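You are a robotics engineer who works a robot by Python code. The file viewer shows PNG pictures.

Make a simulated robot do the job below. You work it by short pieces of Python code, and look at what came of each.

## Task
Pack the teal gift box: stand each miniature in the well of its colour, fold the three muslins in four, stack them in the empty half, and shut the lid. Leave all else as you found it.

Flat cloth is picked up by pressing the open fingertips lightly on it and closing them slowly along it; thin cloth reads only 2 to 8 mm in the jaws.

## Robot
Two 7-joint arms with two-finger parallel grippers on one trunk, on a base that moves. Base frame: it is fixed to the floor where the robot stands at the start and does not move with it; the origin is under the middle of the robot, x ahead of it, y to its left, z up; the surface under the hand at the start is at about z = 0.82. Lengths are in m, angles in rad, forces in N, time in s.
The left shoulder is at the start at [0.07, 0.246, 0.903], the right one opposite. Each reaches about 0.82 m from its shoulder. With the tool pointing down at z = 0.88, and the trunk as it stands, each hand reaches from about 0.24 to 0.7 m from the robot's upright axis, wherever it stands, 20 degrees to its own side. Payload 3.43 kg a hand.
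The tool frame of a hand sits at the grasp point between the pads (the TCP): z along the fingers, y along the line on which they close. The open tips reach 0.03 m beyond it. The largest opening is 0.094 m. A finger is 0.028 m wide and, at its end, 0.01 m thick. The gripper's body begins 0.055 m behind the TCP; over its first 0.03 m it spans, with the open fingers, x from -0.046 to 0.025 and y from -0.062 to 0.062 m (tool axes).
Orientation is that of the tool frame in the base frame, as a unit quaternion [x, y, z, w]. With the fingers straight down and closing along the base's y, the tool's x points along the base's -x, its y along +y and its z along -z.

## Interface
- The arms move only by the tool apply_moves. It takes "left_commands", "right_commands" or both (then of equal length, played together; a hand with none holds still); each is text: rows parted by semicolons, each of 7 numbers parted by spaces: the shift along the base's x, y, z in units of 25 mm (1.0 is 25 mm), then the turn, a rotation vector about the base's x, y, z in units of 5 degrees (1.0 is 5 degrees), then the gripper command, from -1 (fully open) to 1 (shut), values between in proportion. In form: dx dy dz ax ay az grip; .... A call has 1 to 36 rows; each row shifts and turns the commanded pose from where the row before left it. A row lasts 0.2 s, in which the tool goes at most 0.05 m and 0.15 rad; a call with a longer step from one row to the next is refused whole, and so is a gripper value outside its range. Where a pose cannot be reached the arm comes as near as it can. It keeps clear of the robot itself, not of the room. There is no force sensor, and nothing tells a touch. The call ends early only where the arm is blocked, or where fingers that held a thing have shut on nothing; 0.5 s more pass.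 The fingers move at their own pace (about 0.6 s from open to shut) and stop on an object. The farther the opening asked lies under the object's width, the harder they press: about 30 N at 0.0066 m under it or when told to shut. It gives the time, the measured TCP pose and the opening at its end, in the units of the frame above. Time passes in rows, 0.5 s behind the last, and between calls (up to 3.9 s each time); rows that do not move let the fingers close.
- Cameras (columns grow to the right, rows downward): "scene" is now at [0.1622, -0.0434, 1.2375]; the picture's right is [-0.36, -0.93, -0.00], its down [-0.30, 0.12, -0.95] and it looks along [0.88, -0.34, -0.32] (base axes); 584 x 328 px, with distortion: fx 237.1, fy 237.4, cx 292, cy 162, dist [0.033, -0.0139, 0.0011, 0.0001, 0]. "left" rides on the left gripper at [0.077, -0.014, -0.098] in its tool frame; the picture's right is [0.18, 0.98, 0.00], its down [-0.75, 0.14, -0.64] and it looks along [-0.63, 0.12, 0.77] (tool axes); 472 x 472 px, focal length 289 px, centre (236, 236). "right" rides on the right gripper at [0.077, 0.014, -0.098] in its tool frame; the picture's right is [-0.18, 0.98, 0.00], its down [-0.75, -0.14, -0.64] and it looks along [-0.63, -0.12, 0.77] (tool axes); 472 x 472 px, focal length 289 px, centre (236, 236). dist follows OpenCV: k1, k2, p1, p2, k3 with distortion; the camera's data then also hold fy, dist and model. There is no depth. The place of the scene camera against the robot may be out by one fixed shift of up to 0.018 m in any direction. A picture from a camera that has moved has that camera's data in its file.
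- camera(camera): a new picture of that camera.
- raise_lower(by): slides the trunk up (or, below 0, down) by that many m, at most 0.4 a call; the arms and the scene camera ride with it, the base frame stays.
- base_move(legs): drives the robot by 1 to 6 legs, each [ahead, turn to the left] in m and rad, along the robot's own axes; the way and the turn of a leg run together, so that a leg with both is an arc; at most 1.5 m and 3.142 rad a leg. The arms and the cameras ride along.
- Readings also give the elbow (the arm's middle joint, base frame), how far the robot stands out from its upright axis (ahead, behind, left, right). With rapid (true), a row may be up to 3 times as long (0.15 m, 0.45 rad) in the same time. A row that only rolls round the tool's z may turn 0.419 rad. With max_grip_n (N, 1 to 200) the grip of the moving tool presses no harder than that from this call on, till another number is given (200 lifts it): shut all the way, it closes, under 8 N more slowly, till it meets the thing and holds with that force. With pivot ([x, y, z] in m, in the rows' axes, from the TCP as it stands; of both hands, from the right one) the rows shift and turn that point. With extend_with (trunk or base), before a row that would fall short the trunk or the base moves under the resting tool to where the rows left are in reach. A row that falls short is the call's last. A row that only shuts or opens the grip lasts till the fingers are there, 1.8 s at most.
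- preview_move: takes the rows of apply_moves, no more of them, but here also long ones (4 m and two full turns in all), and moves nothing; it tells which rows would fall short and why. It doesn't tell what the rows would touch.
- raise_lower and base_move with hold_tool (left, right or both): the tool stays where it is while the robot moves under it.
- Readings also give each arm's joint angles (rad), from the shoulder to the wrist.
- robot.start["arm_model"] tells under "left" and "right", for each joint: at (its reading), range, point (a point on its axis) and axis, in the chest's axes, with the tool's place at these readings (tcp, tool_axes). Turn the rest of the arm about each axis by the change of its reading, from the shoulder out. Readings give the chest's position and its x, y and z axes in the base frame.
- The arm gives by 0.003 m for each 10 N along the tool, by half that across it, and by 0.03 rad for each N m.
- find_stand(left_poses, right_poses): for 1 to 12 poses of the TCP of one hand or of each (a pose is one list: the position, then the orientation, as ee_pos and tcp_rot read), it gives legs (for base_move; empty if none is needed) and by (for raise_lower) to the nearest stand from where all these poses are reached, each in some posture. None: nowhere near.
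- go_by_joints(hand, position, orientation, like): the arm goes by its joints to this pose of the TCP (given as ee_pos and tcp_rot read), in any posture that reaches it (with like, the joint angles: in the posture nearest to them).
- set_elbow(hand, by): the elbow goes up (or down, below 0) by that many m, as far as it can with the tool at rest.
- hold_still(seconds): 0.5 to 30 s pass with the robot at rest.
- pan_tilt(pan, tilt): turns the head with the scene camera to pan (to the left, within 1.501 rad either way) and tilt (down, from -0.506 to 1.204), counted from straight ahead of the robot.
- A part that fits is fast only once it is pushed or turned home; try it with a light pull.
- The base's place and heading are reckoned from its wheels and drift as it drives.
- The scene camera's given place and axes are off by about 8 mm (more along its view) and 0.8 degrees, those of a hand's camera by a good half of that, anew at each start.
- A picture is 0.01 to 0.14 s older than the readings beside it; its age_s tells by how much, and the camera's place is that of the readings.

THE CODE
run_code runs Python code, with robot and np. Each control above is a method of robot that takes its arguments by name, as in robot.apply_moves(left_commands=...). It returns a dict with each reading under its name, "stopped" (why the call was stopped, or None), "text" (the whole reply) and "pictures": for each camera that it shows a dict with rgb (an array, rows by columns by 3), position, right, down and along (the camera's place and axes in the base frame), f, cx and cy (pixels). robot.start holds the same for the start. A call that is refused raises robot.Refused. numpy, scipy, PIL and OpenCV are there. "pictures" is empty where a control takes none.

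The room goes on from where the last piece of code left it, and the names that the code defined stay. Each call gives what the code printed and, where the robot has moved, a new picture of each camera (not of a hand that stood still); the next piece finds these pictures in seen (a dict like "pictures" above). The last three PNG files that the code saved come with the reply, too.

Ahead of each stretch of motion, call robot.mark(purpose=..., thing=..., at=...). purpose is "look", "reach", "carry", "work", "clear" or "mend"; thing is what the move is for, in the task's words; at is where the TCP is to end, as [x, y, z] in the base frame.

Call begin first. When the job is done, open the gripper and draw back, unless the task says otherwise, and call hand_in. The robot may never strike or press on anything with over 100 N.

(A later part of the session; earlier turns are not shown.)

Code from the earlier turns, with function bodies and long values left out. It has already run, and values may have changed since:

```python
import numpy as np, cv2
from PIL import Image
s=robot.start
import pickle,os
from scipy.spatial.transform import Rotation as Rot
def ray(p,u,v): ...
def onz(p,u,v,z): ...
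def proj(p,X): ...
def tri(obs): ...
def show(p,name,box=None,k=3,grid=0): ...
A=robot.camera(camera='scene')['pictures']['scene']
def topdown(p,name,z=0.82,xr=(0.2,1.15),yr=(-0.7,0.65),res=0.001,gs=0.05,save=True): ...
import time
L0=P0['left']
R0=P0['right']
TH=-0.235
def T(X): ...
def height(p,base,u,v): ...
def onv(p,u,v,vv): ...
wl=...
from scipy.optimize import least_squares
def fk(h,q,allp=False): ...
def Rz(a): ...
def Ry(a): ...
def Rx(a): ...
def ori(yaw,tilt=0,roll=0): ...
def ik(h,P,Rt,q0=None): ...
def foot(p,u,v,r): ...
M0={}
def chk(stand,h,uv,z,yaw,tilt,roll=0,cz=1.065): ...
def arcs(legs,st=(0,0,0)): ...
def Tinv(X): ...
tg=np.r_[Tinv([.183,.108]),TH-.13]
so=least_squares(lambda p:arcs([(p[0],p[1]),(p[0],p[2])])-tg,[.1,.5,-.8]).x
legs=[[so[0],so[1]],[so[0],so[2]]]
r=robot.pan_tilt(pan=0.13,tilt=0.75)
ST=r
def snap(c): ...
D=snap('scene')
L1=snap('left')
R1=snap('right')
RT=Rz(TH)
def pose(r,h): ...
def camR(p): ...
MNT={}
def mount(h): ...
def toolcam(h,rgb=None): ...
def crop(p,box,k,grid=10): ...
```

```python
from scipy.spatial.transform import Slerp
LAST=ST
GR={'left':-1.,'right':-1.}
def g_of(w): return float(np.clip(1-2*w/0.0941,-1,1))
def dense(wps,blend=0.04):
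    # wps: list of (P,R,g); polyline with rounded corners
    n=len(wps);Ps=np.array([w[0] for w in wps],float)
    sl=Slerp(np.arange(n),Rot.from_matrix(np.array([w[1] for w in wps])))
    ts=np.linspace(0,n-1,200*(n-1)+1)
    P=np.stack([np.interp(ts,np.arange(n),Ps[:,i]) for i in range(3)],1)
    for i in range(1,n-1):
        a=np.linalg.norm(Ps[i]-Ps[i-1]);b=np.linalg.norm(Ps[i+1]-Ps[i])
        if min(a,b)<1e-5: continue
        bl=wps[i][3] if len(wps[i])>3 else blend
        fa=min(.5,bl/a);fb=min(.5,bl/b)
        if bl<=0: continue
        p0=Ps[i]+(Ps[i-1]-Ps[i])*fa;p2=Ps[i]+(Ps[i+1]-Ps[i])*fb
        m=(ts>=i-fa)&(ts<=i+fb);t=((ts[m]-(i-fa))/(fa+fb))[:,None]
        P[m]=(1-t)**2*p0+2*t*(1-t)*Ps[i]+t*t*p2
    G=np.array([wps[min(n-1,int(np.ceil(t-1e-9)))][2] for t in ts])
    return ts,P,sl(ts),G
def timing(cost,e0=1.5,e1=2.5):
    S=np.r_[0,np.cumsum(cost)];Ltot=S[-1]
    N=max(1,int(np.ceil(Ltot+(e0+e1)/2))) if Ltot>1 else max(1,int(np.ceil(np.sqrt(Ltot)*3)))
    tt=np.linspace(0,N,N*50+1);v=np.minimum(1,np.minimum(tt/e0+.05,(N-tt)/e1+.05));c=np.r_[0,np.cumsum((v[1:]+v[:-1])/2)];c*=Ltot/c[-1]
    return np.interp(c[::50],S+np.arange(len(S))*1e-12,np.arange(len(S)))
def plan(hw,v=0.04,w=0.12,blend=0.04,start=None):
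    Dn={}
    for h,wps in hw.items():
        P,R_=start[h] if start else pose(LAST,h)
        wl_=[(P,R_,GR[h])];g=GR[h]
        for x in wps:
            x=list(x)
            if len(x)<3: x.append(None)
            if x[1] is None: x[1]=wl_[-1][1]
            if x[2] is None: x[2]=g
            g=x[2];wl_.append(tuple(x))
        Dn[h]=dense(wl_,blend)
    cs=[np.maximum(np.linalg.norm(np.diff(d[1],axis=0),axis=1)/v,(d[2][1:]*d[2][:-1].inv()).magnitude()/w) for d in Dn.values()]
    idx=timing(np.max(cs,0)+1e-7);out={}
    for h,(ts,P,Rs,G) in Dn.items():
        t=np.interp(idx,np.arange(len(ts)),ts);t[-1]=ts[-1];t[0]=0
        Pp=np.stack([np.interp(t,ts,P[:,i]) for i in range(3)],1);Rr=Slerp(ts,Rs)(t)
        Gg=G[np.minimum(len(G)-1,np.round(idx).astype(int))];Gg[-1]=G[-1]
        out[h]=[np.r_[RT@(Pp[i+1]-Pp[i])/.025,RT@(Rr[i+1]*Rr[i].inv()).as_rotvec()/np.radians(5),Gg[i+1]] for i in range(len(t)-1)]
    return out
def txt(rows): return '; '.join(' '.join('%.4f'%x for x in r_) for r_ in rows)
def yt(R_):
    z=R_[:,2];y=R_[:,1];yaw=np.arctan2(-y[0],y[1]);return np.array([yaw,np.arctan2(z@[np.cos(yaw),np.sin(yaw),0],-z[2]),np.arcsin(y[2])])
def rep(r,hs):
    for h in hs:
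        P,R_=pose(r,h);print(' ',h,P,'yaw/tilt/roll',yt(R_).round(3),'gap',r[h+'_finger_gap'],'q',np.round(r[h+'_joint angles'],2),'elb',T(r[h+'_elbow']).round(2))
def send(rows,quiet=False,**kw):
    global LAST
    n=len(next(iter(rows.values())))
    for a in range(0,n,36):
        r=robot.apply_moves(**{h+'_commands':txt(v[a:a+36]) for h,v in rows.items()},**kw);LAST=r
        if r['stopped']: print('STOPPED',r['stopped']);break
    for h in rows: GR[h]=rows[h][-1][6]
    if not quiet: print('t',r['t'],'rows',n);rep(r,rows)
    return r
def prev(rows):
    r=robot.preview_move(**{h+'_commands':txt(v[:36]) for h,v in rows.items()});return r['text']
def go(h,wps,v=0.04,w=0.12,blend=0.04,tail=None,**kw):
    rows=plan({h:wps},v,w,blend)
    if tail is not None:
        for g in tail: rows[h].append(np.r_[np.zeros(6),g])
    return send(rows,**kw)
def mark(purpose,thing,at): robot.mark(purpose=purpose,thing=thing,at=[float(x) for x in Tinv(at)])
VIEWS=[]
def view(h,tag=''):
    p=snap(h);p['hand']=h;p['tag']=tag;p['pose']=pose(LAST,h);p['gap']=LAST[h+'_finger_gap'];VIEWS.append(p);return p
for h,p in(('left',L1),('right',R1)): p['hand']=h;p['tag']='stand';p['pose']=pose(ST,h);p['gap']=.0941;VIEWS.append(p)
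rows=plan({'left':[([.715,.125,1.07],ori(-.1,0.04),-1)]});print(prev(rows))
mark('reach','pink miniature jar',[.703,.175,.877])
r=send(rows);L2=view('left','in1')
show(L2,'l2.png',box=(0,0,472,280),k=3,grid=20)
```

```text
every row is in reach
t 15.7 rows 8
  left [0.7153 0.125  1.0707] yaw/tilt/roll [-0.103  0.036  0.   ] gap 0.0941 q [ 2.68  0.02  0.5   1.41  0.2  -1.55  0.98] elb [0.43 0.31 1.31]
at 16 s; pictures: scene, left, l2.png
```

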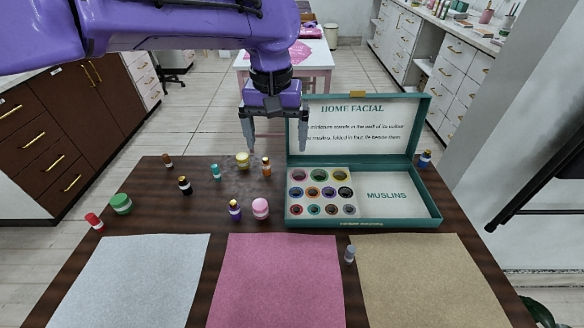

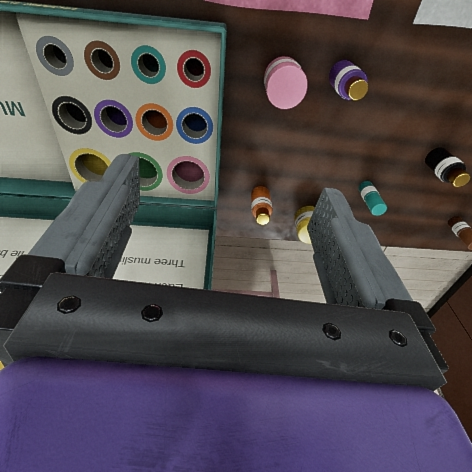

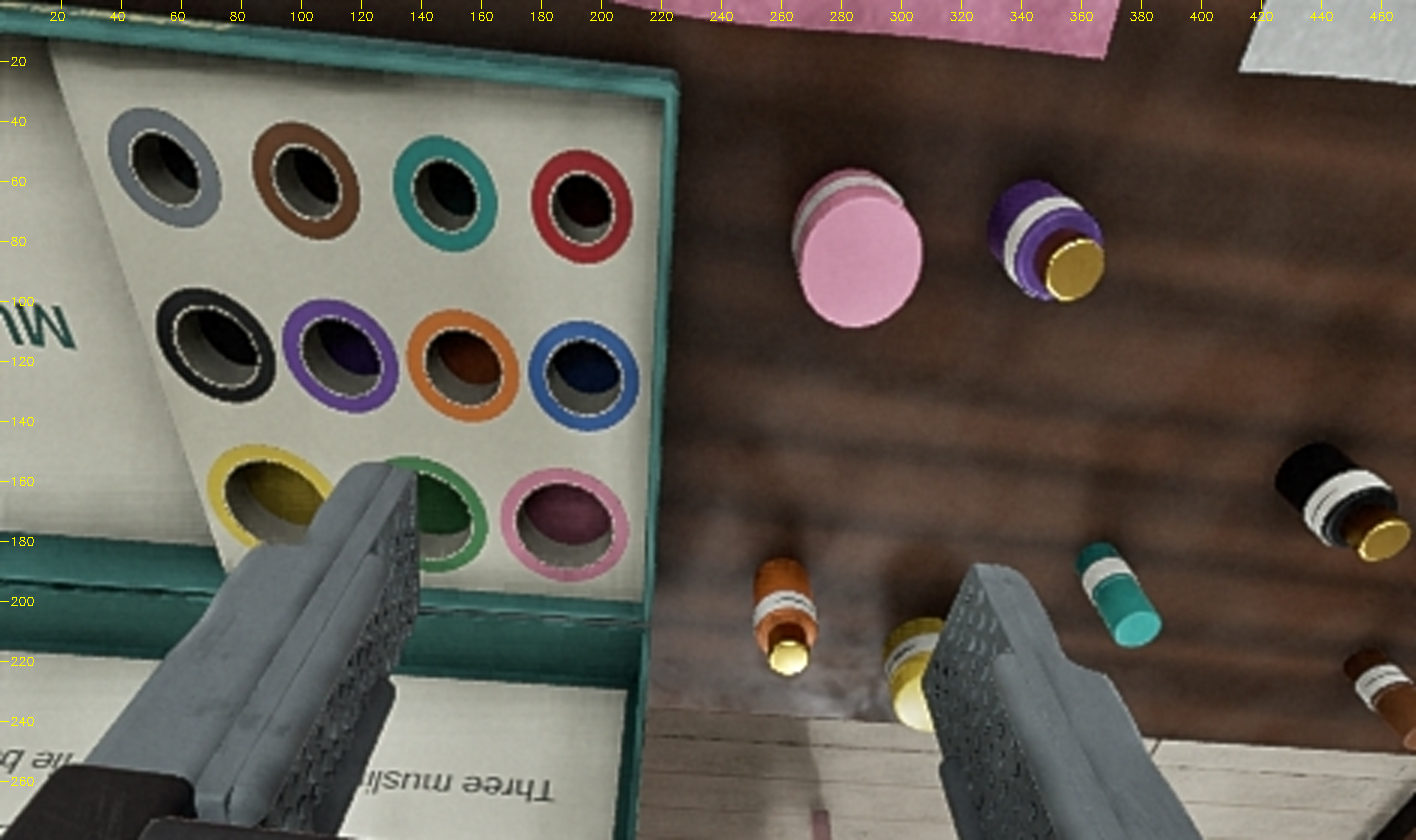

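```python
X,e=tri([(L1,261,97.2),(L2,286.7,86.5)]);print('pink top',T(X),e)
X,e=tri([(L1,208,88.5),(L2,193.6,68.5)]);print('red well',T(X),e)
print(T(onz(L2,286.7,86.5,.861)))
def tcp(G,R_,d=0.022): return np.array(G,float)-d*R_[:,2]
Rp=ori(0,0.26)
pk=T(onz(L2,286.7,86.5,.861))
r=go('left',[(tcp([pk[0]-.004,pk[1],.93],Rp),Rp,g_of(.062))])
L3=view('left','pre pink');show(L3,'l3.png',box=(0,0,472,300),k=3,grid=20)
```

```text
pink top [0.7004 0.1666 0.8906] [0.0006860601986354987, 0.000686060198635323]
red well [0.7149 0.0747 0.7943] [0.0003607385633954273, 0.00036073856339543256]
[0.7085 0.1719 0.861 ]
t 17.6 rows 6
  left [0.699  0.1722 0.9509] yaw/tilt/roll [0.    0.265 0.001] gap 0.0621 q [ 2.78  0.    0.36  1.92 -0.19 -0.78  0.93] elb [0.41 0.32 1.32]
at 18 s; pictures: scene, left, l3.png
```

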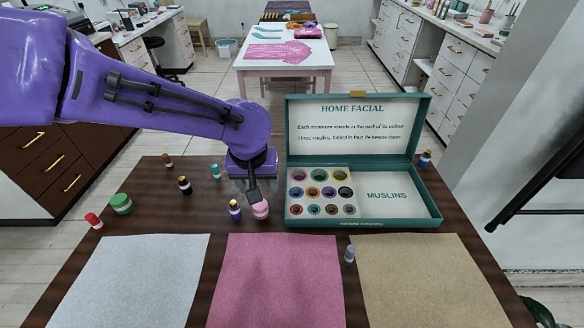

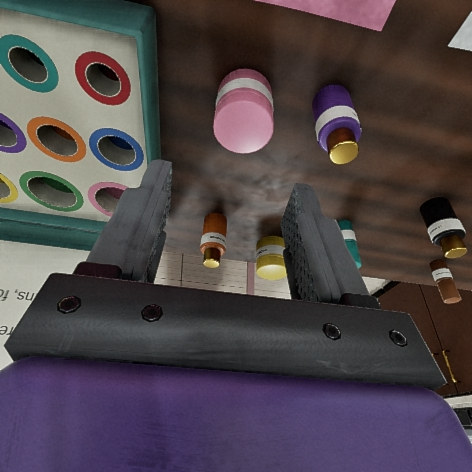

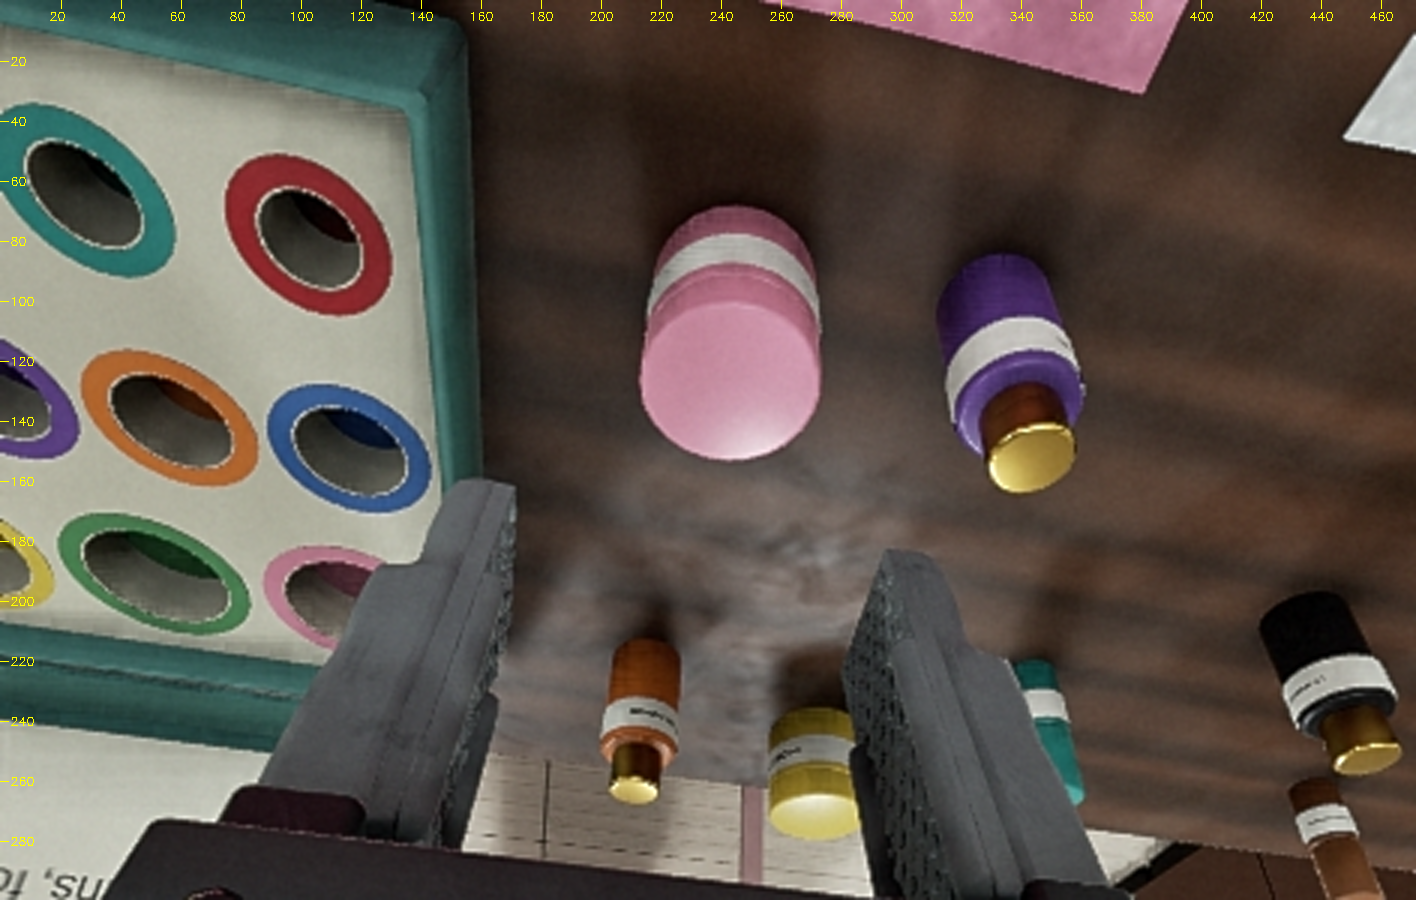

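```python
from scipy.ndimage import map_coordinates,gaussian_filter
def upd_mount():
    for h in('left','right'):
        vs=[p for p in VIEWS if p['hand']==h]
        ts=[p['pose'][1].T@(RT.T@p['position']-p['pose'][0]) for p in vs];Rs=[p['pose'][1].T@RT.T@camR(p) for p in vs]
        if h=='left': P,R_=pose(s,h);pp=L0
        else: P,R_=pose(s,h);pp=R0
        ts.append(R_.T@(RT.T@pp['position']-P));Rs.append(R_.T@RT.T@camR(pp))
        MNT[h]=(np.mean(ts,0),Rot.from_matrix(np.array(Rs)).mean().as_matrix())
upd_mount()
CAL={'left':np.zeros(6),'right':np.zeros(6)}
def cam(p,c=None,dv=None):
    if '_R' not in p: p['_R']=RT.T@camR(p);p['_C']=RT.T@p['position']
    c=CAL[p['hand']] if c is None else c
    if dv is None: dv=p.get('dv',np.zeros(6))
    c=c+dv
    R_=p['_R']@Rot.from_rotvec(c[3:]).as_matrix();return p['_C']+p['_R']@c[:3],R_
def pj(CR,X):
    Y=(np.atleast_2d(X)-CR[0])@CR[1];return 289.3*Y[:,:2]/Y[:,2:]+236
def bp(p,u,v,z):
    C_,R_=cam(p);d=R_@np.array([(u-236)/289.3,(v-236)/289.3,1]);return C_+d*(z-C_[2])/d[2]
def tcam(h,c=None):
    c=CAL[h] if c is None else c;t,Rc=MNT[h];return t+Rc@c[:3],Rc@Rot.from_rotvec(c[3:]).as_matrix()
def asP(p):
    C_,R_=cam(p);return dict(position=C_,right=R_[:,0],down=R_[:,1],along=R_[:,2],f=289.3,cx=236,cy=236,rgb=p['rgb'])
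def fmask(p):
    m=np.zeros((472,472),np.uint8);CR=tcam(p['hand']);g=p['gap']/2
    for sg in(-1,1):
        for (z0,z1,th) in((.031,.0,.012),(.012,-.06,.023)):
            pts=[[x,sg*y,z] for x in(-.016,.016) for y in(g-.002,g+th) for z in(z0,z1)]
            cv2.fillConvexPoly(m,cv2.convexHull(pj(CR,np.array(pts)).astype(np.int32)),1)
    poly=[[0,262],[472,308],[472,472],[0,472]] if p['hand']=='left' else [[0,324],[472,268],[472,472],[0,472]]
    cv2.fillPoly(m,[np.array(poly,np.int32)],1)
    return cv2.dilate(m,np.ones((7,7),np.uint8))
def edges(p,uv,nrm,win=3.,thr=6.):
    if '_f' not in p: p['_f']=gaussian_filter(p['rgb'].astype(float),(.6,.6,0))
    if '_m' not in p: p['_m']=fmask(p)
    ss=np.arange(-win-.5,win+.51,.25)
    Q=uv[:,None,:]+ss[None,:,None]*nrm[:,None,:]
    I=np.stack([map_coordinates(p['_f'][...,c],[Q[...,1],Q[...,0]],order=1,mode='nearest') for c in range(3)],-1)
    Gd=np.linalg.norm(I[:,4:]-I[:,:-4],axis=2);sc=ss[2:-2]
    k=np.argmax(Gd*np.exp(-.5*(sc/(win*1.2))**2),1);off=np.zeros(len(uv));ok=np.zeros(len(uv),bool)
    for i,j in enumerate(k):
        a,b=max(0,j-4),min(len(sc),j+5);wv=np.maximum(Gd[i,a:b]-.6*Gd[i,j],0)
        off[i]=(wv@sc[a:b])/max(wv.sum(),1e-9);ok[i]=Gd[i,j]>thr and 0<j<len(sc)-1
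    ins=(uv>3).all(1)&(uv<468).all(1);ui=np.clip(uv.round().astype(int),0,471)
    ok&=ins&(p['_m'][ui[:,1],ui[:,0]]==0)
    return uv+off[:,None]*nrm,ok
def circ(c,r_,an): return np.stack([c[0]+r_*np.cos(an),c[1]+r_*np.sin(an),np.full(len(an),c[2])],1)
def cobs(p,c,r_,an,win=3.,thr=8.):
    CR=cam(p);X=circ(c,r_,an)
    if ((X-CR[0])@CR[1][:,2]).min()<.02: return an[:0],np.zeros((0,2)),np.zeros((0,2))
    uv=pj(CR,X);t=pj(CR,circ(c,r_,an+.01))-uv;n=np.stack([t[:,1],-t[:,0]],1);n/=np.linalg.norm(n,axis=1)[:,None]
    q,ok=edges(p,uv,n,win,thr);return an[ok],q[ok],n[ok]
ROW={'pink':0,'green':0,'yellow':0,'blue':1,'orange':1,'purple':1,'black':1,'red':2,'teal':2,'brown':2,'grey':2}
# coarse start: hand-picked centres
pts={'red':[(L1,208,88.5),(L2,193.6,68.5),(L3,102.3,78.7)],'teal':[(L1,182,87),(L2,148,64.3),(L3,27,63.8),(R1,449,113.5)],'orange':[(L1,183.7,120),(L2,153.7,121.7),(L3,56,139.5)],'blue':[(L1,208,121.7),(L2,194.2,125),(L3,116,149.5)],'green':[(L1,173.3,152.5),(L3,51.3,191.3),(R1,427,180.5)],'grey':[(L1,129.3,83.3),(L2,54.5,55.5),(R1,390.5,129.5)],'brown':[(L1,155.7,85),(L2,101.6,60),(R1,419.5,121.5)],'black':[(L1,134.7,117.3),(L2,71.5,114.7),(R1,390,159.5)],'purple':[(L1,159,118.7),(L2,113,118.3),(R1,416.5,152.5)],'pink':[(L1,203.5,154),(L2,188,174.5)],'yellow':[(L1,143,150.7)]}
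FC={'left':[(.0941,[(138.1,156.3),(139.4,201.5),(323.9,187.3),(306.4,227.5)])],'right':[(.0941,[(127.2,180.6),(148.8,225.5),(335.6,145.2),(333.2,198.0)])]}
def fres(h,c,w,zt):
    o=[]
    for g,px in FC[h]:
        P=np.array([[x,y*g/2,zt] for y in(-1,1) for x in(w/2,-w/2)]);o.append(((pj(tcam(h,c),P)-np.array(px))/np.array([[.4,.4],[.4,1],[.4,.4],[.4,1]])).ravel())
    return np.concatenate(o)
names=list(ROW)
def f0(x):
    c={'left':x[:6],'right':x[6:12]};o=[]
    for i,k in enumerate(names):
        for p,u,v in pts[k]: o.append((pj(cam(p,c[p['hand']]),[x[15+2*i],x[16+2*i],x[14]])[0]-[u,v])/.7)
    for h in c: o+=[fres(h,c[h],x[12],x[13]),c[h][:3]/.004,c[h][3:]/.008]
    o.append([(x[12]-.025)/.002,(x[13]-.03)/.001]);return np.concatenate(o)
x=np.r_[np.zeros(12),.025,.03,.845,np.concatenate([T(onz(A,*wl[k],.845))[:2] for k in names])]
so=least_squares(f0,x,x_scale=.001);x=so.x
print(x[:15]);print(x[15:].reshape(-1,2));print(np.abs(so.fun).max(),so.fun.std())
print(fres('left',x[:6],x[12],x[13]),fres('right',x[6:12],x[12],x[13]))
CAL['left']=x[:6].copy();CAL['right']=x[6:12].copy();ZW=x[14];FW=x[12:14].copy()
WELL={k:x[15+2*i:17+2*i].copy() for i,k in enumerate(names)}
```

```text
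[ 0.0019 -0.     -0.0048 -0.0049  0.0081  0.0029  0.0014  0.0004  0.0112 -0.0017  0.0019 -0.0033  0.0267  0.0294  0.843 ]
[[ 0.8242  0.0759]
 [ 0.8244  0.0164]
 [ 0.8245 -0.0437]
 [ 0.7601  0.0847]
 [ 0.7602  0.0397]
 [ 0.7601 -0.0053]
 [ 0.76   -0.0498]
 [ 0.7036  0.0847]
 [ 0.7037  0.0398]
 [ 0.7036 -0.0051]
 [ 0.7036 -0.0499]]
2.8069179788362244 0.45792886482815126
[-0.0532 -0.2536  0.1068  0.8125 -0.      0.1499 -0.0363 -0.4832] [ 0.3138  0.2406 -0.1491 -0.0217 -0.5031 -0.1254  0.3739 -0.3035]
at 18 s; pictures: none, as the robot has not moved
```

```python
RO=np.array([.0258,.0205,.0172])
# miniature shapes: list of (z0,z1,r) sections
SH={0:dict(H=.041,r=.0175),1:dict(H=.058,r=.0118,rc=.008,hs=.044),2:dict(H=.054,r=.009)}
ZT=0.8185
MINI={k:T(M0[k])[:2]+[.005,0] for k in names}
for k,(u,v) in {'pink':(261,97.2),'purple':(300.7,97.7),'orange':(251.7,181),'yellow':(285.3,192.3),'teal':(325.5,172.3),'black':(372.5,150.7),'brown':(394.7,197),'green':(458.5,122.7)}.items():
    MINI[k]=bp(L1,u,v,ZT+SH[ROW[k]]['H'])[:2]
MINI['grey']=bp(R1,420.5,45,ZT+.054)[:2];MINI['blue']=bp(R1,266,256,ZT+.058)[:2]
print(MINI)
def draw_mini(p,k,o,k_,x0=0,y0=0,col=(0,255,255),xy=None,z0=None):
    sh=SH[ROW[k]];xy=MINI[k] if xy is None else xy;z0=ZT if z0 is None else z0;an=np.linspace(0,2*np.pi,40)
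    cs=[(0,sh['r']),(sh['H'],sh.get('rc',sh['r']))]+([(sh['hs'],sh['r'])] if 'hs' in sh else [])
    for z,r_ in cs: dcirc(p,[*xy,z0+z],r_,o,k_,x0,y0,col)
def dcirc(p,c,r_,o,k_,x0=0,y0=0,col=(0,255,255)):
    CR=cam(p);X=circ(c,r_,np.linspace(0,2*np.pi,36,endpoint=False))
    if ((X-CR[0])@CR[1][:,2]).min()<.02: return
    for q in pj(CR,X): cv2.circle(o,(int((q[0]-x0+.5)*k_),int((q[1]-y0+.5)*k_)),1,col,-1)
RI=np.array([.0188,.0133,.0103])
def overlay(p,name,box=(0,0,472,300),k_=3,minis=None,wells=True,extra=None):
    o=crop(p,box,k_,20)
    if wells:
        for k in names:
            dcirc(p,[*WELL[k],ZW],RO[ROW[k]],o,k_,box[0],box[1],(255,0,255));dcirc(p,[*WELL[k],ZW],RI[ROW[k]],o,k_,box[0],box[1],(0,255,0))
    for k in (TODO if minis is None else minis): draw_mini(p,k,o,k_,box[0],box[1])
    if extra: extra(o,k_,box[0],box[1])
    Image.fromarray(o).save(name)
TODO=list(names)
overlay(L3,'o3.png');overlay(L2,'o2.png');overlay(R1,'or.png',box=(230,20,472,280),k_=4)
```

```text
{'pink': array([0.7076, 0.1766]), 'green': array([0.7286, 0.5419]), 'yellow': array([0.8931, 0.2513]), 'blue': array([ 0.8948, -0.3141]), 'orange': array([0.8607, 0.1749]), 'purple': array([0.7  , 0.241]), 'black': array([0.7835, 0.3951]), 'red': array([0.6726, 0.5715]), 'teal': array([0.8349, 0.3201]), 'brown': array([0.8833, 0.4826]), 'grey': array([ 0.5817, -0.0279])}
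at 18 s; pictures: o3.png, o2.png, or.png
```

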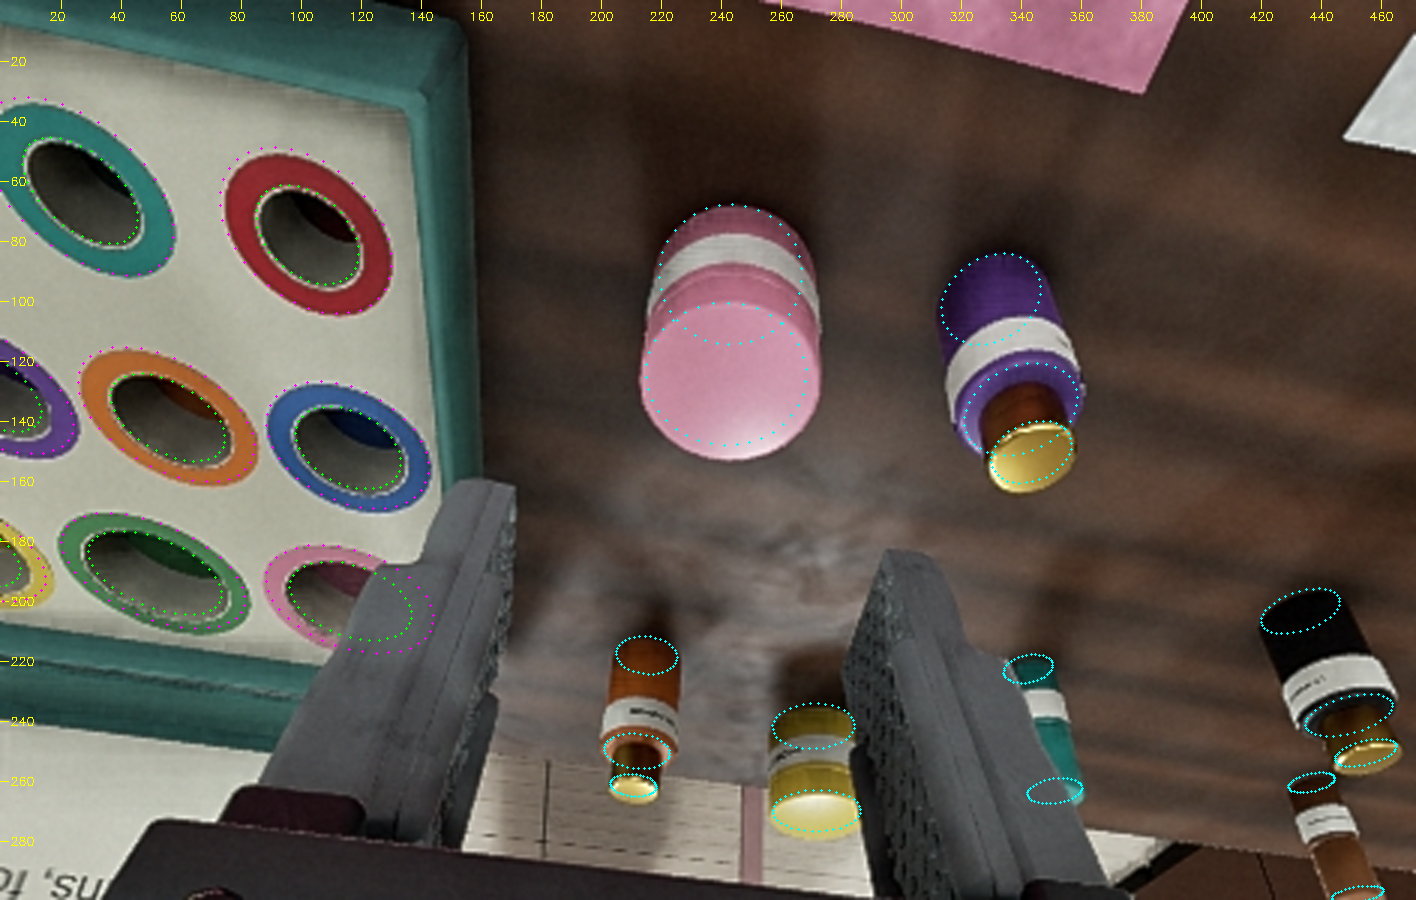

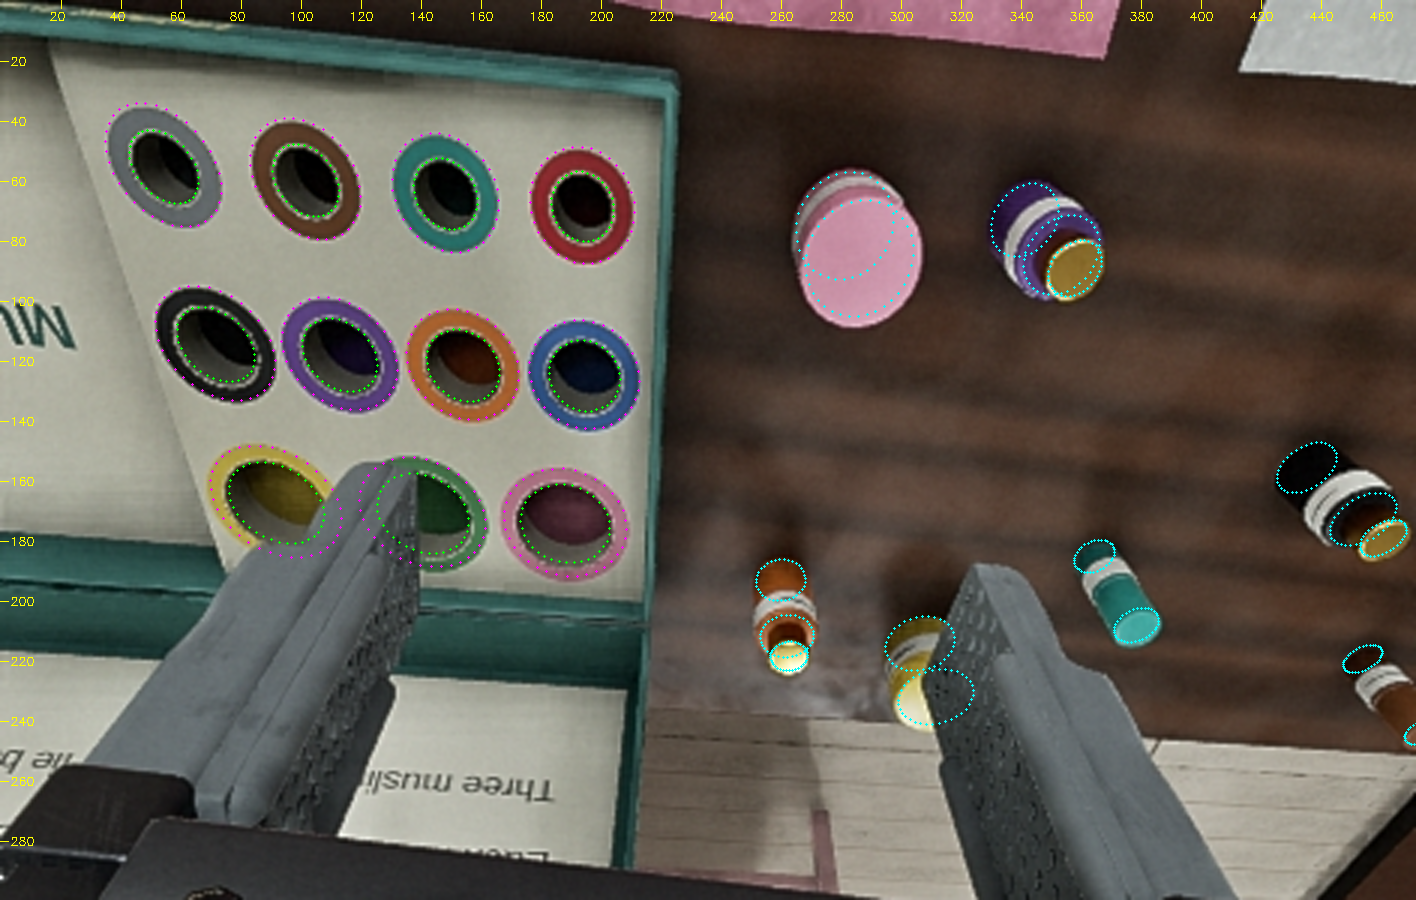

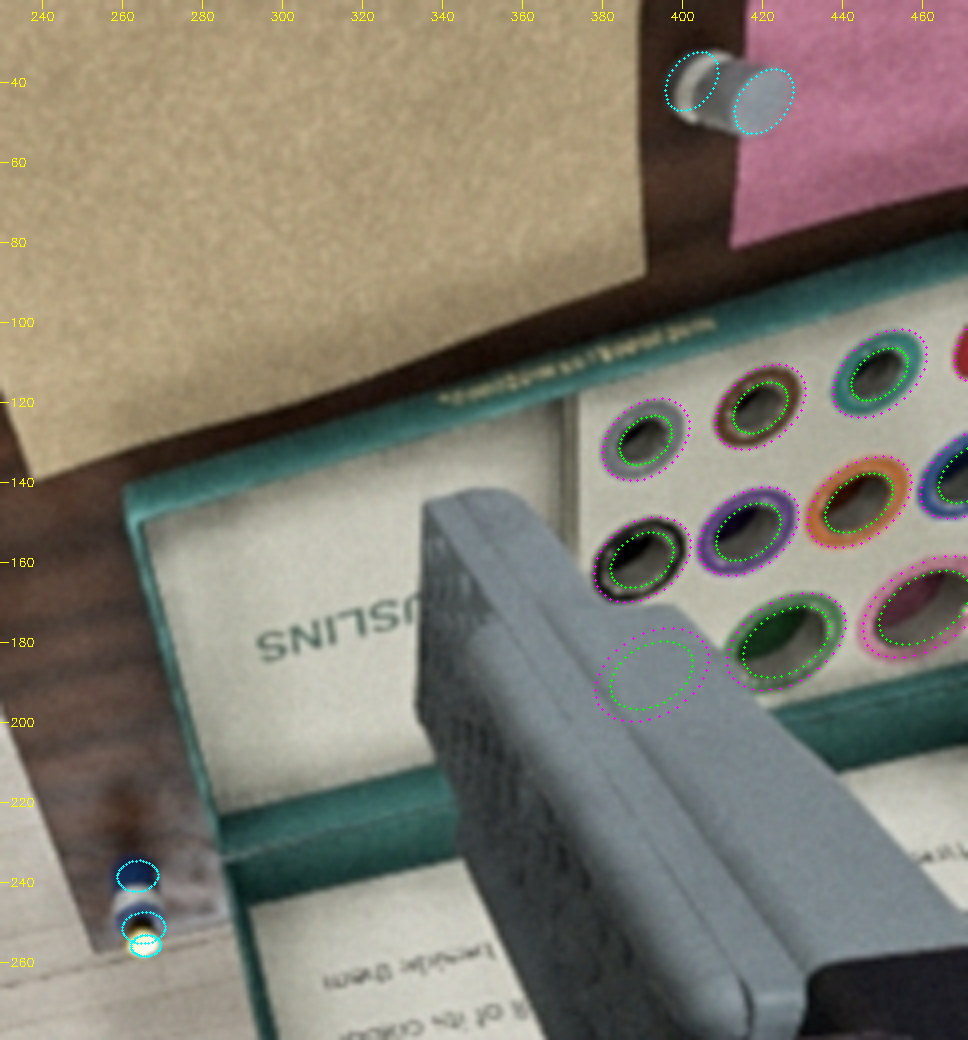

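```python
from scipy.sparse import lil_matrix
def mini_samples(p,k,xy,z0,sh,dens=1):
    C_,_=cam(p);d=C_[:2]-xy;a0=np.arctan2(d[1],d[0]);dist=np.linalg.norm(d);out=[]
    rt='rc' if 'rc' in sh else 'r'
    out.append(('top',a0+np.pi+np.linspace(-1.35,1.35,14*dens),rt,1.,0.,True))
    if dist>.06:
        out.append(('bot',a0+np.linspace(-1.2,1.2,8*dens),'r',0.,0.,True))
        ta=np.arccos(min(.99,sh['r']/dist))
        zs={0:[.003,.006,.009,.030,.033,.036,.038],1:[.004,.008,.012,.016,.02,.024],2:[.003,.007,.028,.033,.038,.043,.048,.051]}[ROW[k]]
        for sg in(-1,1): out.append(('side',np.full(len(zs),a0+sg*ta),'r',0.,np.array(zs),False))
    return out
def measure(p,xy,z0,sh,smp,win,thr):
    kind,an,rk,zf,zc,iscirc=smp;r_=sh[rk];CR=cam(p)
    X=np.stack([xy[0]+r_*np.cos(an),xy[1]+r_*np.sin(an),z0+sh['H']*zf+zc+0*an],1)
    if ((X-CR[0])@CR[1][:,2]).min()<.02: return None
    X2=X+(np.stack([-np.sin(an),np.cos(an),0*an],1) if iscirc else np.array([0,0,1.]))*1e-4
    uv=pj(CR,X);t=pj(CR,X2)-uv;n=np.stack([t[:,1],-t[:,0]],1);n/=np.linalg.norm(n,axis=1)[:,None]
    q,ok=edges(p,uv,n,win,thr)
    return an[ok],(zc+0*an)[ok],q[ok],n[ok]
def BA(views,iters=(3,2,1.5),verbose=True):
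    global ZW,ZT,FW
    for win in iters:
        keys={};x=[]
        def add(k,v):
            if k not in keys: keys[k]=len(x);x.append(float(v))
            return keys[k]
        for h in CAL:
            for i in range(6): add((h,i),CAL[h][i])
        add('fw',FW[0]);add('fz',FW[1]);add('zero',0.)
        for j,p in enumerate(views):
            for i in range(6): add(('v',j,i),p.get('dv',np.zeros(6))[i])
        OB=[]
        for j,p in enumerate(views):
            rowsO=[]
            for k in p.get('wells',[]):
                an,q,n=cobs(p,[*WELL[k],ZW],RO[ROW[k]],np.linspace(0,2*np.pi,28,endpoint=False),win)
                ii=[add(('W',k,0),WELL[k][0]),add(('W',k,1),WELL[k][1]),add(('RO',ROW[k]),RO[ROW[k]]),add('ZW',ZW),keys['zero']]
                for a,qq,nn in zip(an,q,n): rowsO.append(ii+[a,0,0,*qq,*nn,.35])
            for k in p.get('minis',[]):
                sh=SH[ROW[k]]
                for smp in mini_samples(p,k,MINI[k],ZT,sh):
                    m=measure(p,MINI[k],ZT,sh,smp,win,8)
                    if m is None: continue
                    ii=[add(('M',k,0),MINI[k][0]),add(('M',k,1),MINI[k][1]),add(('S',ROW[k],smp[2]),sh[smp[2]]),add('ZT',ZT),add(('S',ROW[k],'H'),sh['H'])]
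                    for a,zc,qq,nn in zip(*m): rowsO.append(ii+[a,smp[3],zc,*qq,*nn,.6])
            OB.append(np.array(rowsO).reshape(-1,13))
        x0=np.array(x)
        def f(x):
            c={'left':x[:6],'right':x[6:12]};o=[]
            for j,p in enumerate(views):
                O=OB[j];I=O[:,:5].astype(int);dv=x[15+6*j:21+6*j]
                X=np.stack([x[I[:,0]]+x[I[:,2]]*np.cos(O[:,5]),x[I[:,1]]+x[I[:,2]]*np.sin(O[:,5]),x[I[:,3]]+x[I[:,4]]*O[:,6]+O[:,7]],1)
                e=((pj(cam(p,c[p['hand']],dv),X)-O[:,8:10])*O[:,10:12]).sum(1)/O[:,12]
                o.append(np.sign(e)*np.sqrt(2*np.log1p(e*e/2)))
                o.append(dv/np.array([.0003]*3+[.0012]*3))
            for h in c: o+=[fres(h,c[h],x[12],x[13]),c[h][:3]/.005,c[h][3:]/.008]
            o.append([(x[12]-.027)/.002,(x[13]-.03)/.0005,x[14]/1e-6]);o.append((x-x0)/.02);return np.concatenate(o)
        so=least_squares(f,x0,x_scale=.001,max_nfev=25);x=so.x
        CAL['left']=x[:6].copy();CAL['right']=x[6:12].copy();FW=x[12:14].copy()
        for k,i in keys.items():
            if k=='ZW': ZW=x[i]
            elif k=='ZT': ZT=x[i]
            elif k[0]=='W': WELL[k[1]][k[2]]=x[i]
            elif k[0]=='M': MINI[k[1]][k[2]]=x[i]
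            elif k[0]=='RO': RO[k[1]]=x[i]
            elif k[0]=='S': SH[k[1]][k[2]]=x[i]
        for j,p in enumerate(views): p['dv']=x[15+6*j:21+6*j].copy()
    if verbose:
        print('rms',so.fun.std().round(2),'CAL',CAL,'FW',FW,'ZW %.4f ZT %.4f'%(ZW,ZT),'RO',RO);print({a:{k:round(float(v),4) for k,v in b.items()} for a,b in SH.items()})
        for p,O in zip(views,OB): print(' ',p['tag'],len(O),(p['dv']*1000).round(2))
        for k in names: print(' ',k,'well',WELL[k],'mini',MINI[k])
SH[0].update(r=.0188,H=.042);SH[1].update(r=.0127,H=.06,rc=.0083);SH[2].update(r=.0092,H=.055)
MINI['pink']+=[.001,0];MINI['yellow']+=[.001,0]
L1['wells']=names;L2['wells']=names;L3['wells']=names;R1['wells']=names
L1['minis']=['pink','purple','orange','yellow','teal','black','brown','green'];L2['minis']=['pink','purple','orange','yellow','teal','black','brown'];L3['minis']=['pink','purple','orange','yellow','black'];R1['minis']=['grey','blue']
t0=time.time();BA(VIEWS,(3,3,2,1.5));print(time.time()-t0)
overlay(L3,'o3.png');overlay(L2,'o2.png')
```

```text
rms 0.46 CAL {'left': array([ 0.0019, -0.    , -0.0045, -0.0031,  0.008 ,  0.0018]), 'right': array([ 0.0013,  0.    ,  0.0115, -0.0024,  0.0023, -0.0028])} FW [0.0267 0.0298] ZW 0.8420 ZT 0.8188 RO [0.0273 0.0208 0.0168]
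{0: {'H': 0.0399, 'r': 0.0199}, 1: {'H': 0.0582, 'r': 0.0133, 'rc': 0.0086, 'hs': 0.044}, 2: {'H': 0.0549, 'r': 0.009}}
  stand 552 [ 0.08  0.11 -0.02 -0.85  0.04 -0.37]
  stand 211 [ 0.11  0.01 -0.04 -0.01  0.17  0.29]
  in1 450 [ 0.08  0.1   0.03 -0.53  0.13  0.17]
  pre pink 298 [-0.23 -0.27 -0.07  1.5  -0.12 -0.01]
  pink well [0.8258 0.0756] mini [0.7088 0.1774]
  green well [0.8259 0.0157] mini [0.7288 0.545 ]
  yellow well [ 0.8258 -0.0439] mini [0.8954 0.2527]
  blue well [0.7609 0.0845] mini [ 0.8927 -0.3151]
  orange well [0.761  0.0395] mini [0.8611 0.1749]
  purple well [ 0.7612 -0.0054] mini [0.7002 0.2408]
  black well [ 0.7612 -0.0502] mini [0.7841 0.3958]
  red well [0.7041 0.0844] mini [0.6726 0.5715]
  teal well [0.7042 0.0395] mini [0.8355 0.3211]
  brown well [ 0.7042 -0.0054] mini [0.8838 0.4828]
  grey well [ 0.7044 -0.0503] mini [ 0.5821 -0.029 ]
1.2383410930633545
at 18 s; pictures: o3.png, o2.png
```

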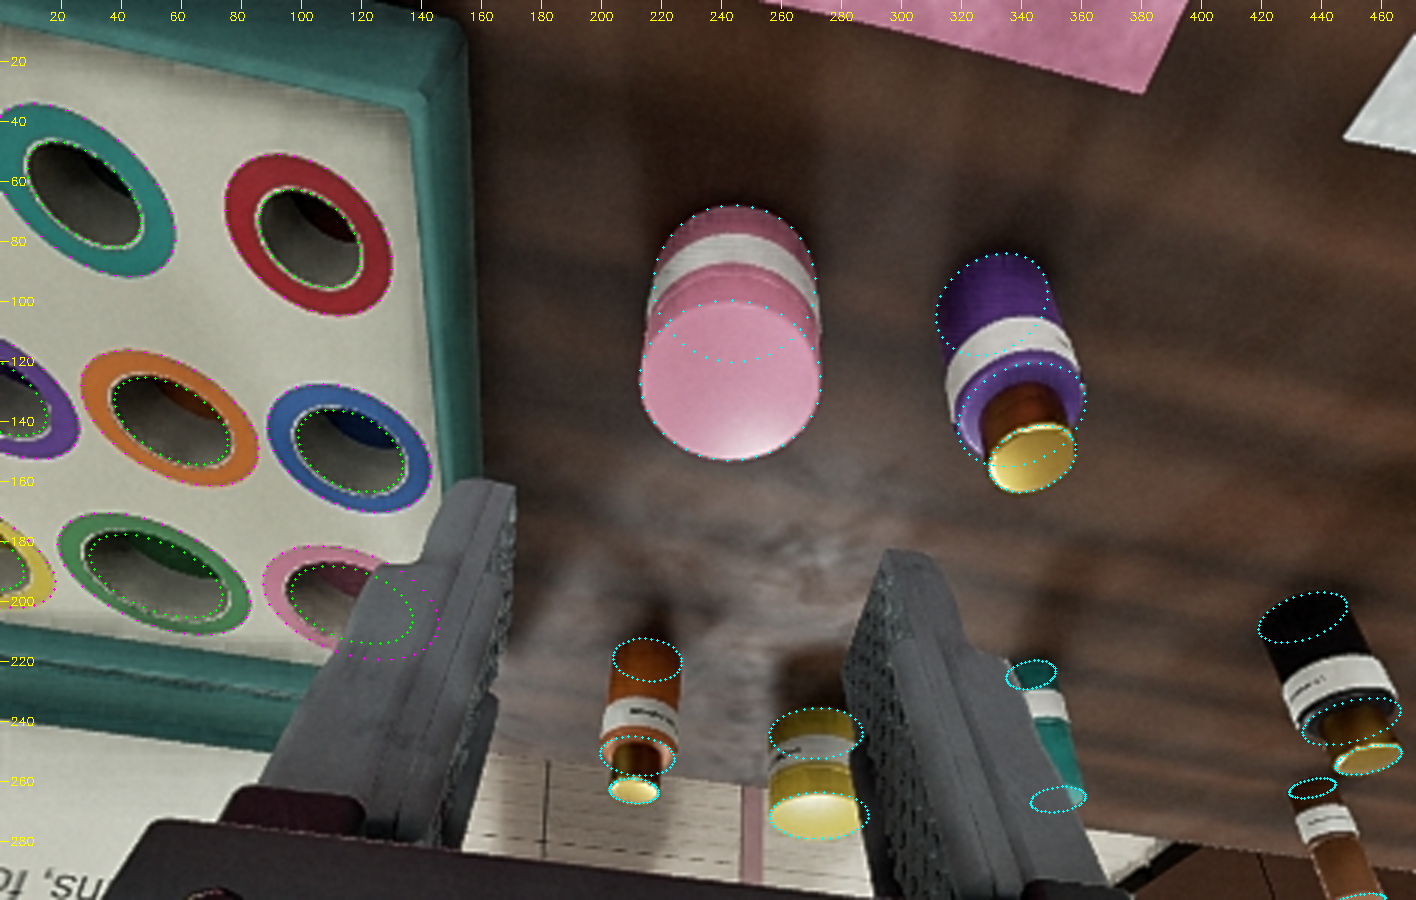

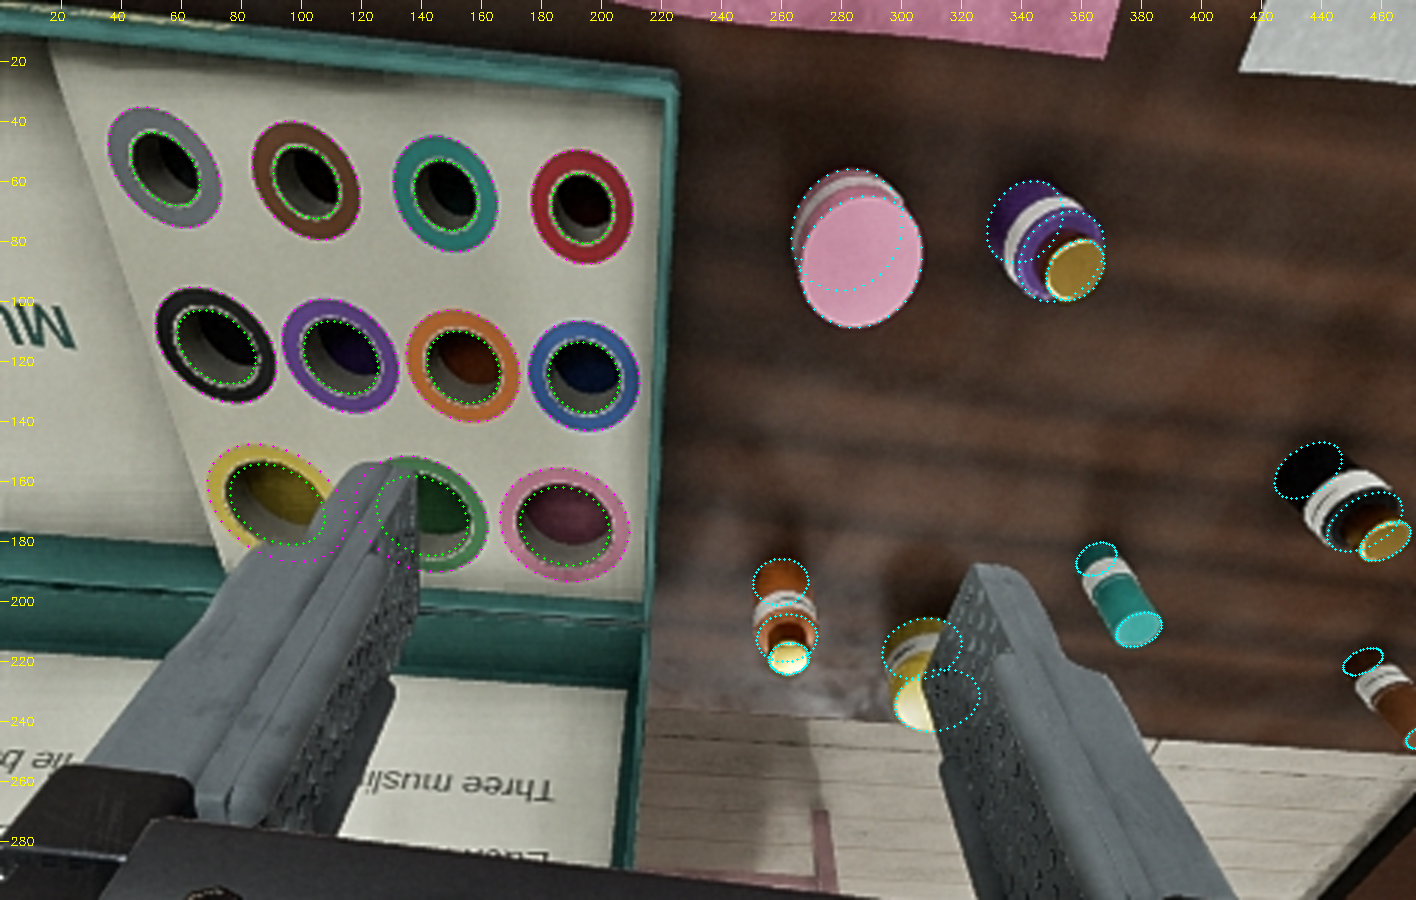

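```python
def radial(p,c,z,rs,an):
    CR=cam(p);out=[]
    for r_ in rs:
        q=pj(CR,circ([c[0],c[1],z],r_,an));out.append(np.mean([map_coordinates(p['rgb'][...,i].astype(float),[q[:,1],q[:,0]],order=1).mean() for i in range(3)]))
    return np.array(out)
for p,k in[(L3,'red'),(L3,'blue'),(L3,'orange'),(L3,'green'),(L2,'pink'),(L2,'red')]:
    rs=SH[ROW[k]]['r']+np.arange(-.001,.0035,.00025)
    an=np.r_[np.linspace(1.2,1.9,10),np.linspace(-1.9,-1.2,10)]
    print(k,radial(p,WELL[k],ZW,rs,an).round().astype(int))
print(np.arange(-.001,.0035,.00025)*1000)
for p,k in[(L3,'red'),(L3,'blue'),(L2,'pink'),(L2,'orange'),(L2,'blue')]:
    C_,_=cam(p);d=WELL[k]-C_[:2];an=np.arctan2(d[1],d[0])+np.linspace(-.3,.3,7)
    print(k,np.array([radial(p,WELL[k],ZW-dz,[SH[ROW[k]]['r']+.001],an)[0] for dz in np.arange(.012,.026,.001)]).round())
show(L3,'z.png',box=(60,20,170,220),k=6,grid=10)
print('box corner FL top',bp(L3,150,29,ZT+.036),bp(L2,225,26.5,ZT+.036),tri([(asP(L2),225.3,26.7),(asP(L3),154,21),(asP(L1),226,65)]))
```

```text
red [ 44  44  44  44  43  44  49  61  86 117 139 135 110  86  73  68  67  69]
blue [ 55  54  54  55  58  65  80 100 123 135 134 117 101  90  86  84  84  85]
orange [ 45  44  43  45  50  58  72  93 114 130 128 122 115 111 109 107 107 107]
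green [ 65  65  67  71  76  84  98 112 125 127 119 108 101  96  95  93  92  92]
pink [ 47  49  53  60  69  81  96 112 127 138 146 148 147 146 144 142 142 142]
red [ 14  14  15  21  30  40  52  72  96 119 136 133 119 102  86  78  73  69]
[-1.   -0.75 -0.5  -0.25  0.    0.25  0.5   0.75  1.    1.25  1.5   1.75  2.    2.25  2.5   2.75  3.    3.25]
red [47. 44. 42. 40. 39. 39. 39. 31. 11.  4.  5.  6.  6.  6.]
blue [55. 53. 51. 49. 49. 48. 49. 48. 30. 17. 18. 20. 20. 20.]
pink [75. 75. 75. 75. 75. 75. 74. 67. 56. 46. 40. 38. 39. 40.]
orange [60. 60. 60. 60. 60. 60. 58. 51. 41. 31. 25. 22. 21. 22.]
blue [62. 62. 62. 62. 63. 63. 60. 54. 42. 30. 20. 16. 15. 15.]
box corner FL top [0.664  0.1189 0.8548] [0.6652 0.1139 0.8548] (array([0.6686, 0.1144, 0.8293]), [0.0008454852241343633, 0.001584948291908889, 0.0007901453032069914])
at 18 s; pictures: z.png
```

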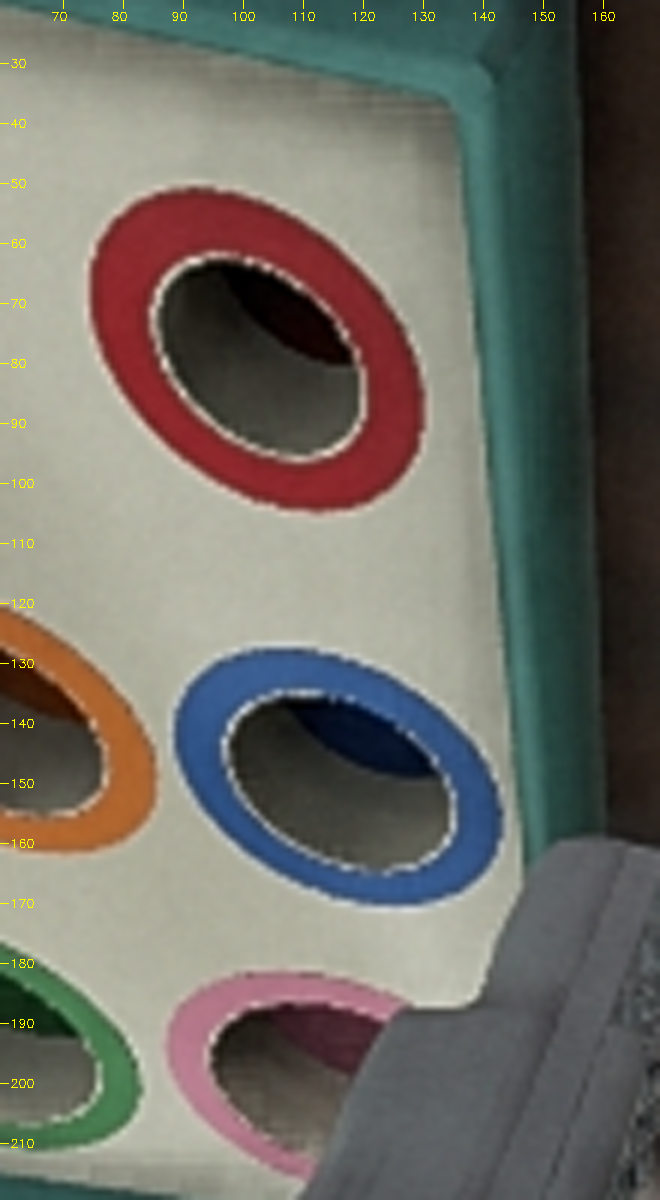

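```python
RI=np.array([.0206,.014,.010]);ZF=ZW-.020
HG={0:.035,1:.039,2:.043}
def grasp(h,k,R_,op,hg=None,pre=None,F=15):
    hg=HG[ROW[k]] if hg is None else hg
    Pg=tcp([*MINI[k],ZT+hg],R_)
    mark('reach',k+' miniature',Pg)
    wps=([] if pre is None else pre)+[(Pg+[0,0,.03],R_,g_of(op)),(Pg,R_,g_of(op))]
    r=go(h,wps,v=.025,tail=[1],max_grip_n=F,blend=.015)
    print('  aim',Pg);return r
r=grasp('left','pink',Rp,.052)
L4=view('left','grip pink');overlay(L4,'o.png',box=(100,80,400,300),k_=4,minis=['pink'])
```

```text
t 20.1 rows 7
  left [0.7031 0.1771 0.8753] yaw/tilt/roll [0.001 0.256 0.002] gap 0.0374 q [ 2.62 -0.07  0.3   1.94 -0.27 -0.56  0.89] elb [0.45 0.29 1.3 ]
  aim [0.7032 0.1774 0.8751]
at 20 s; pictures: scene, left, o.png
```

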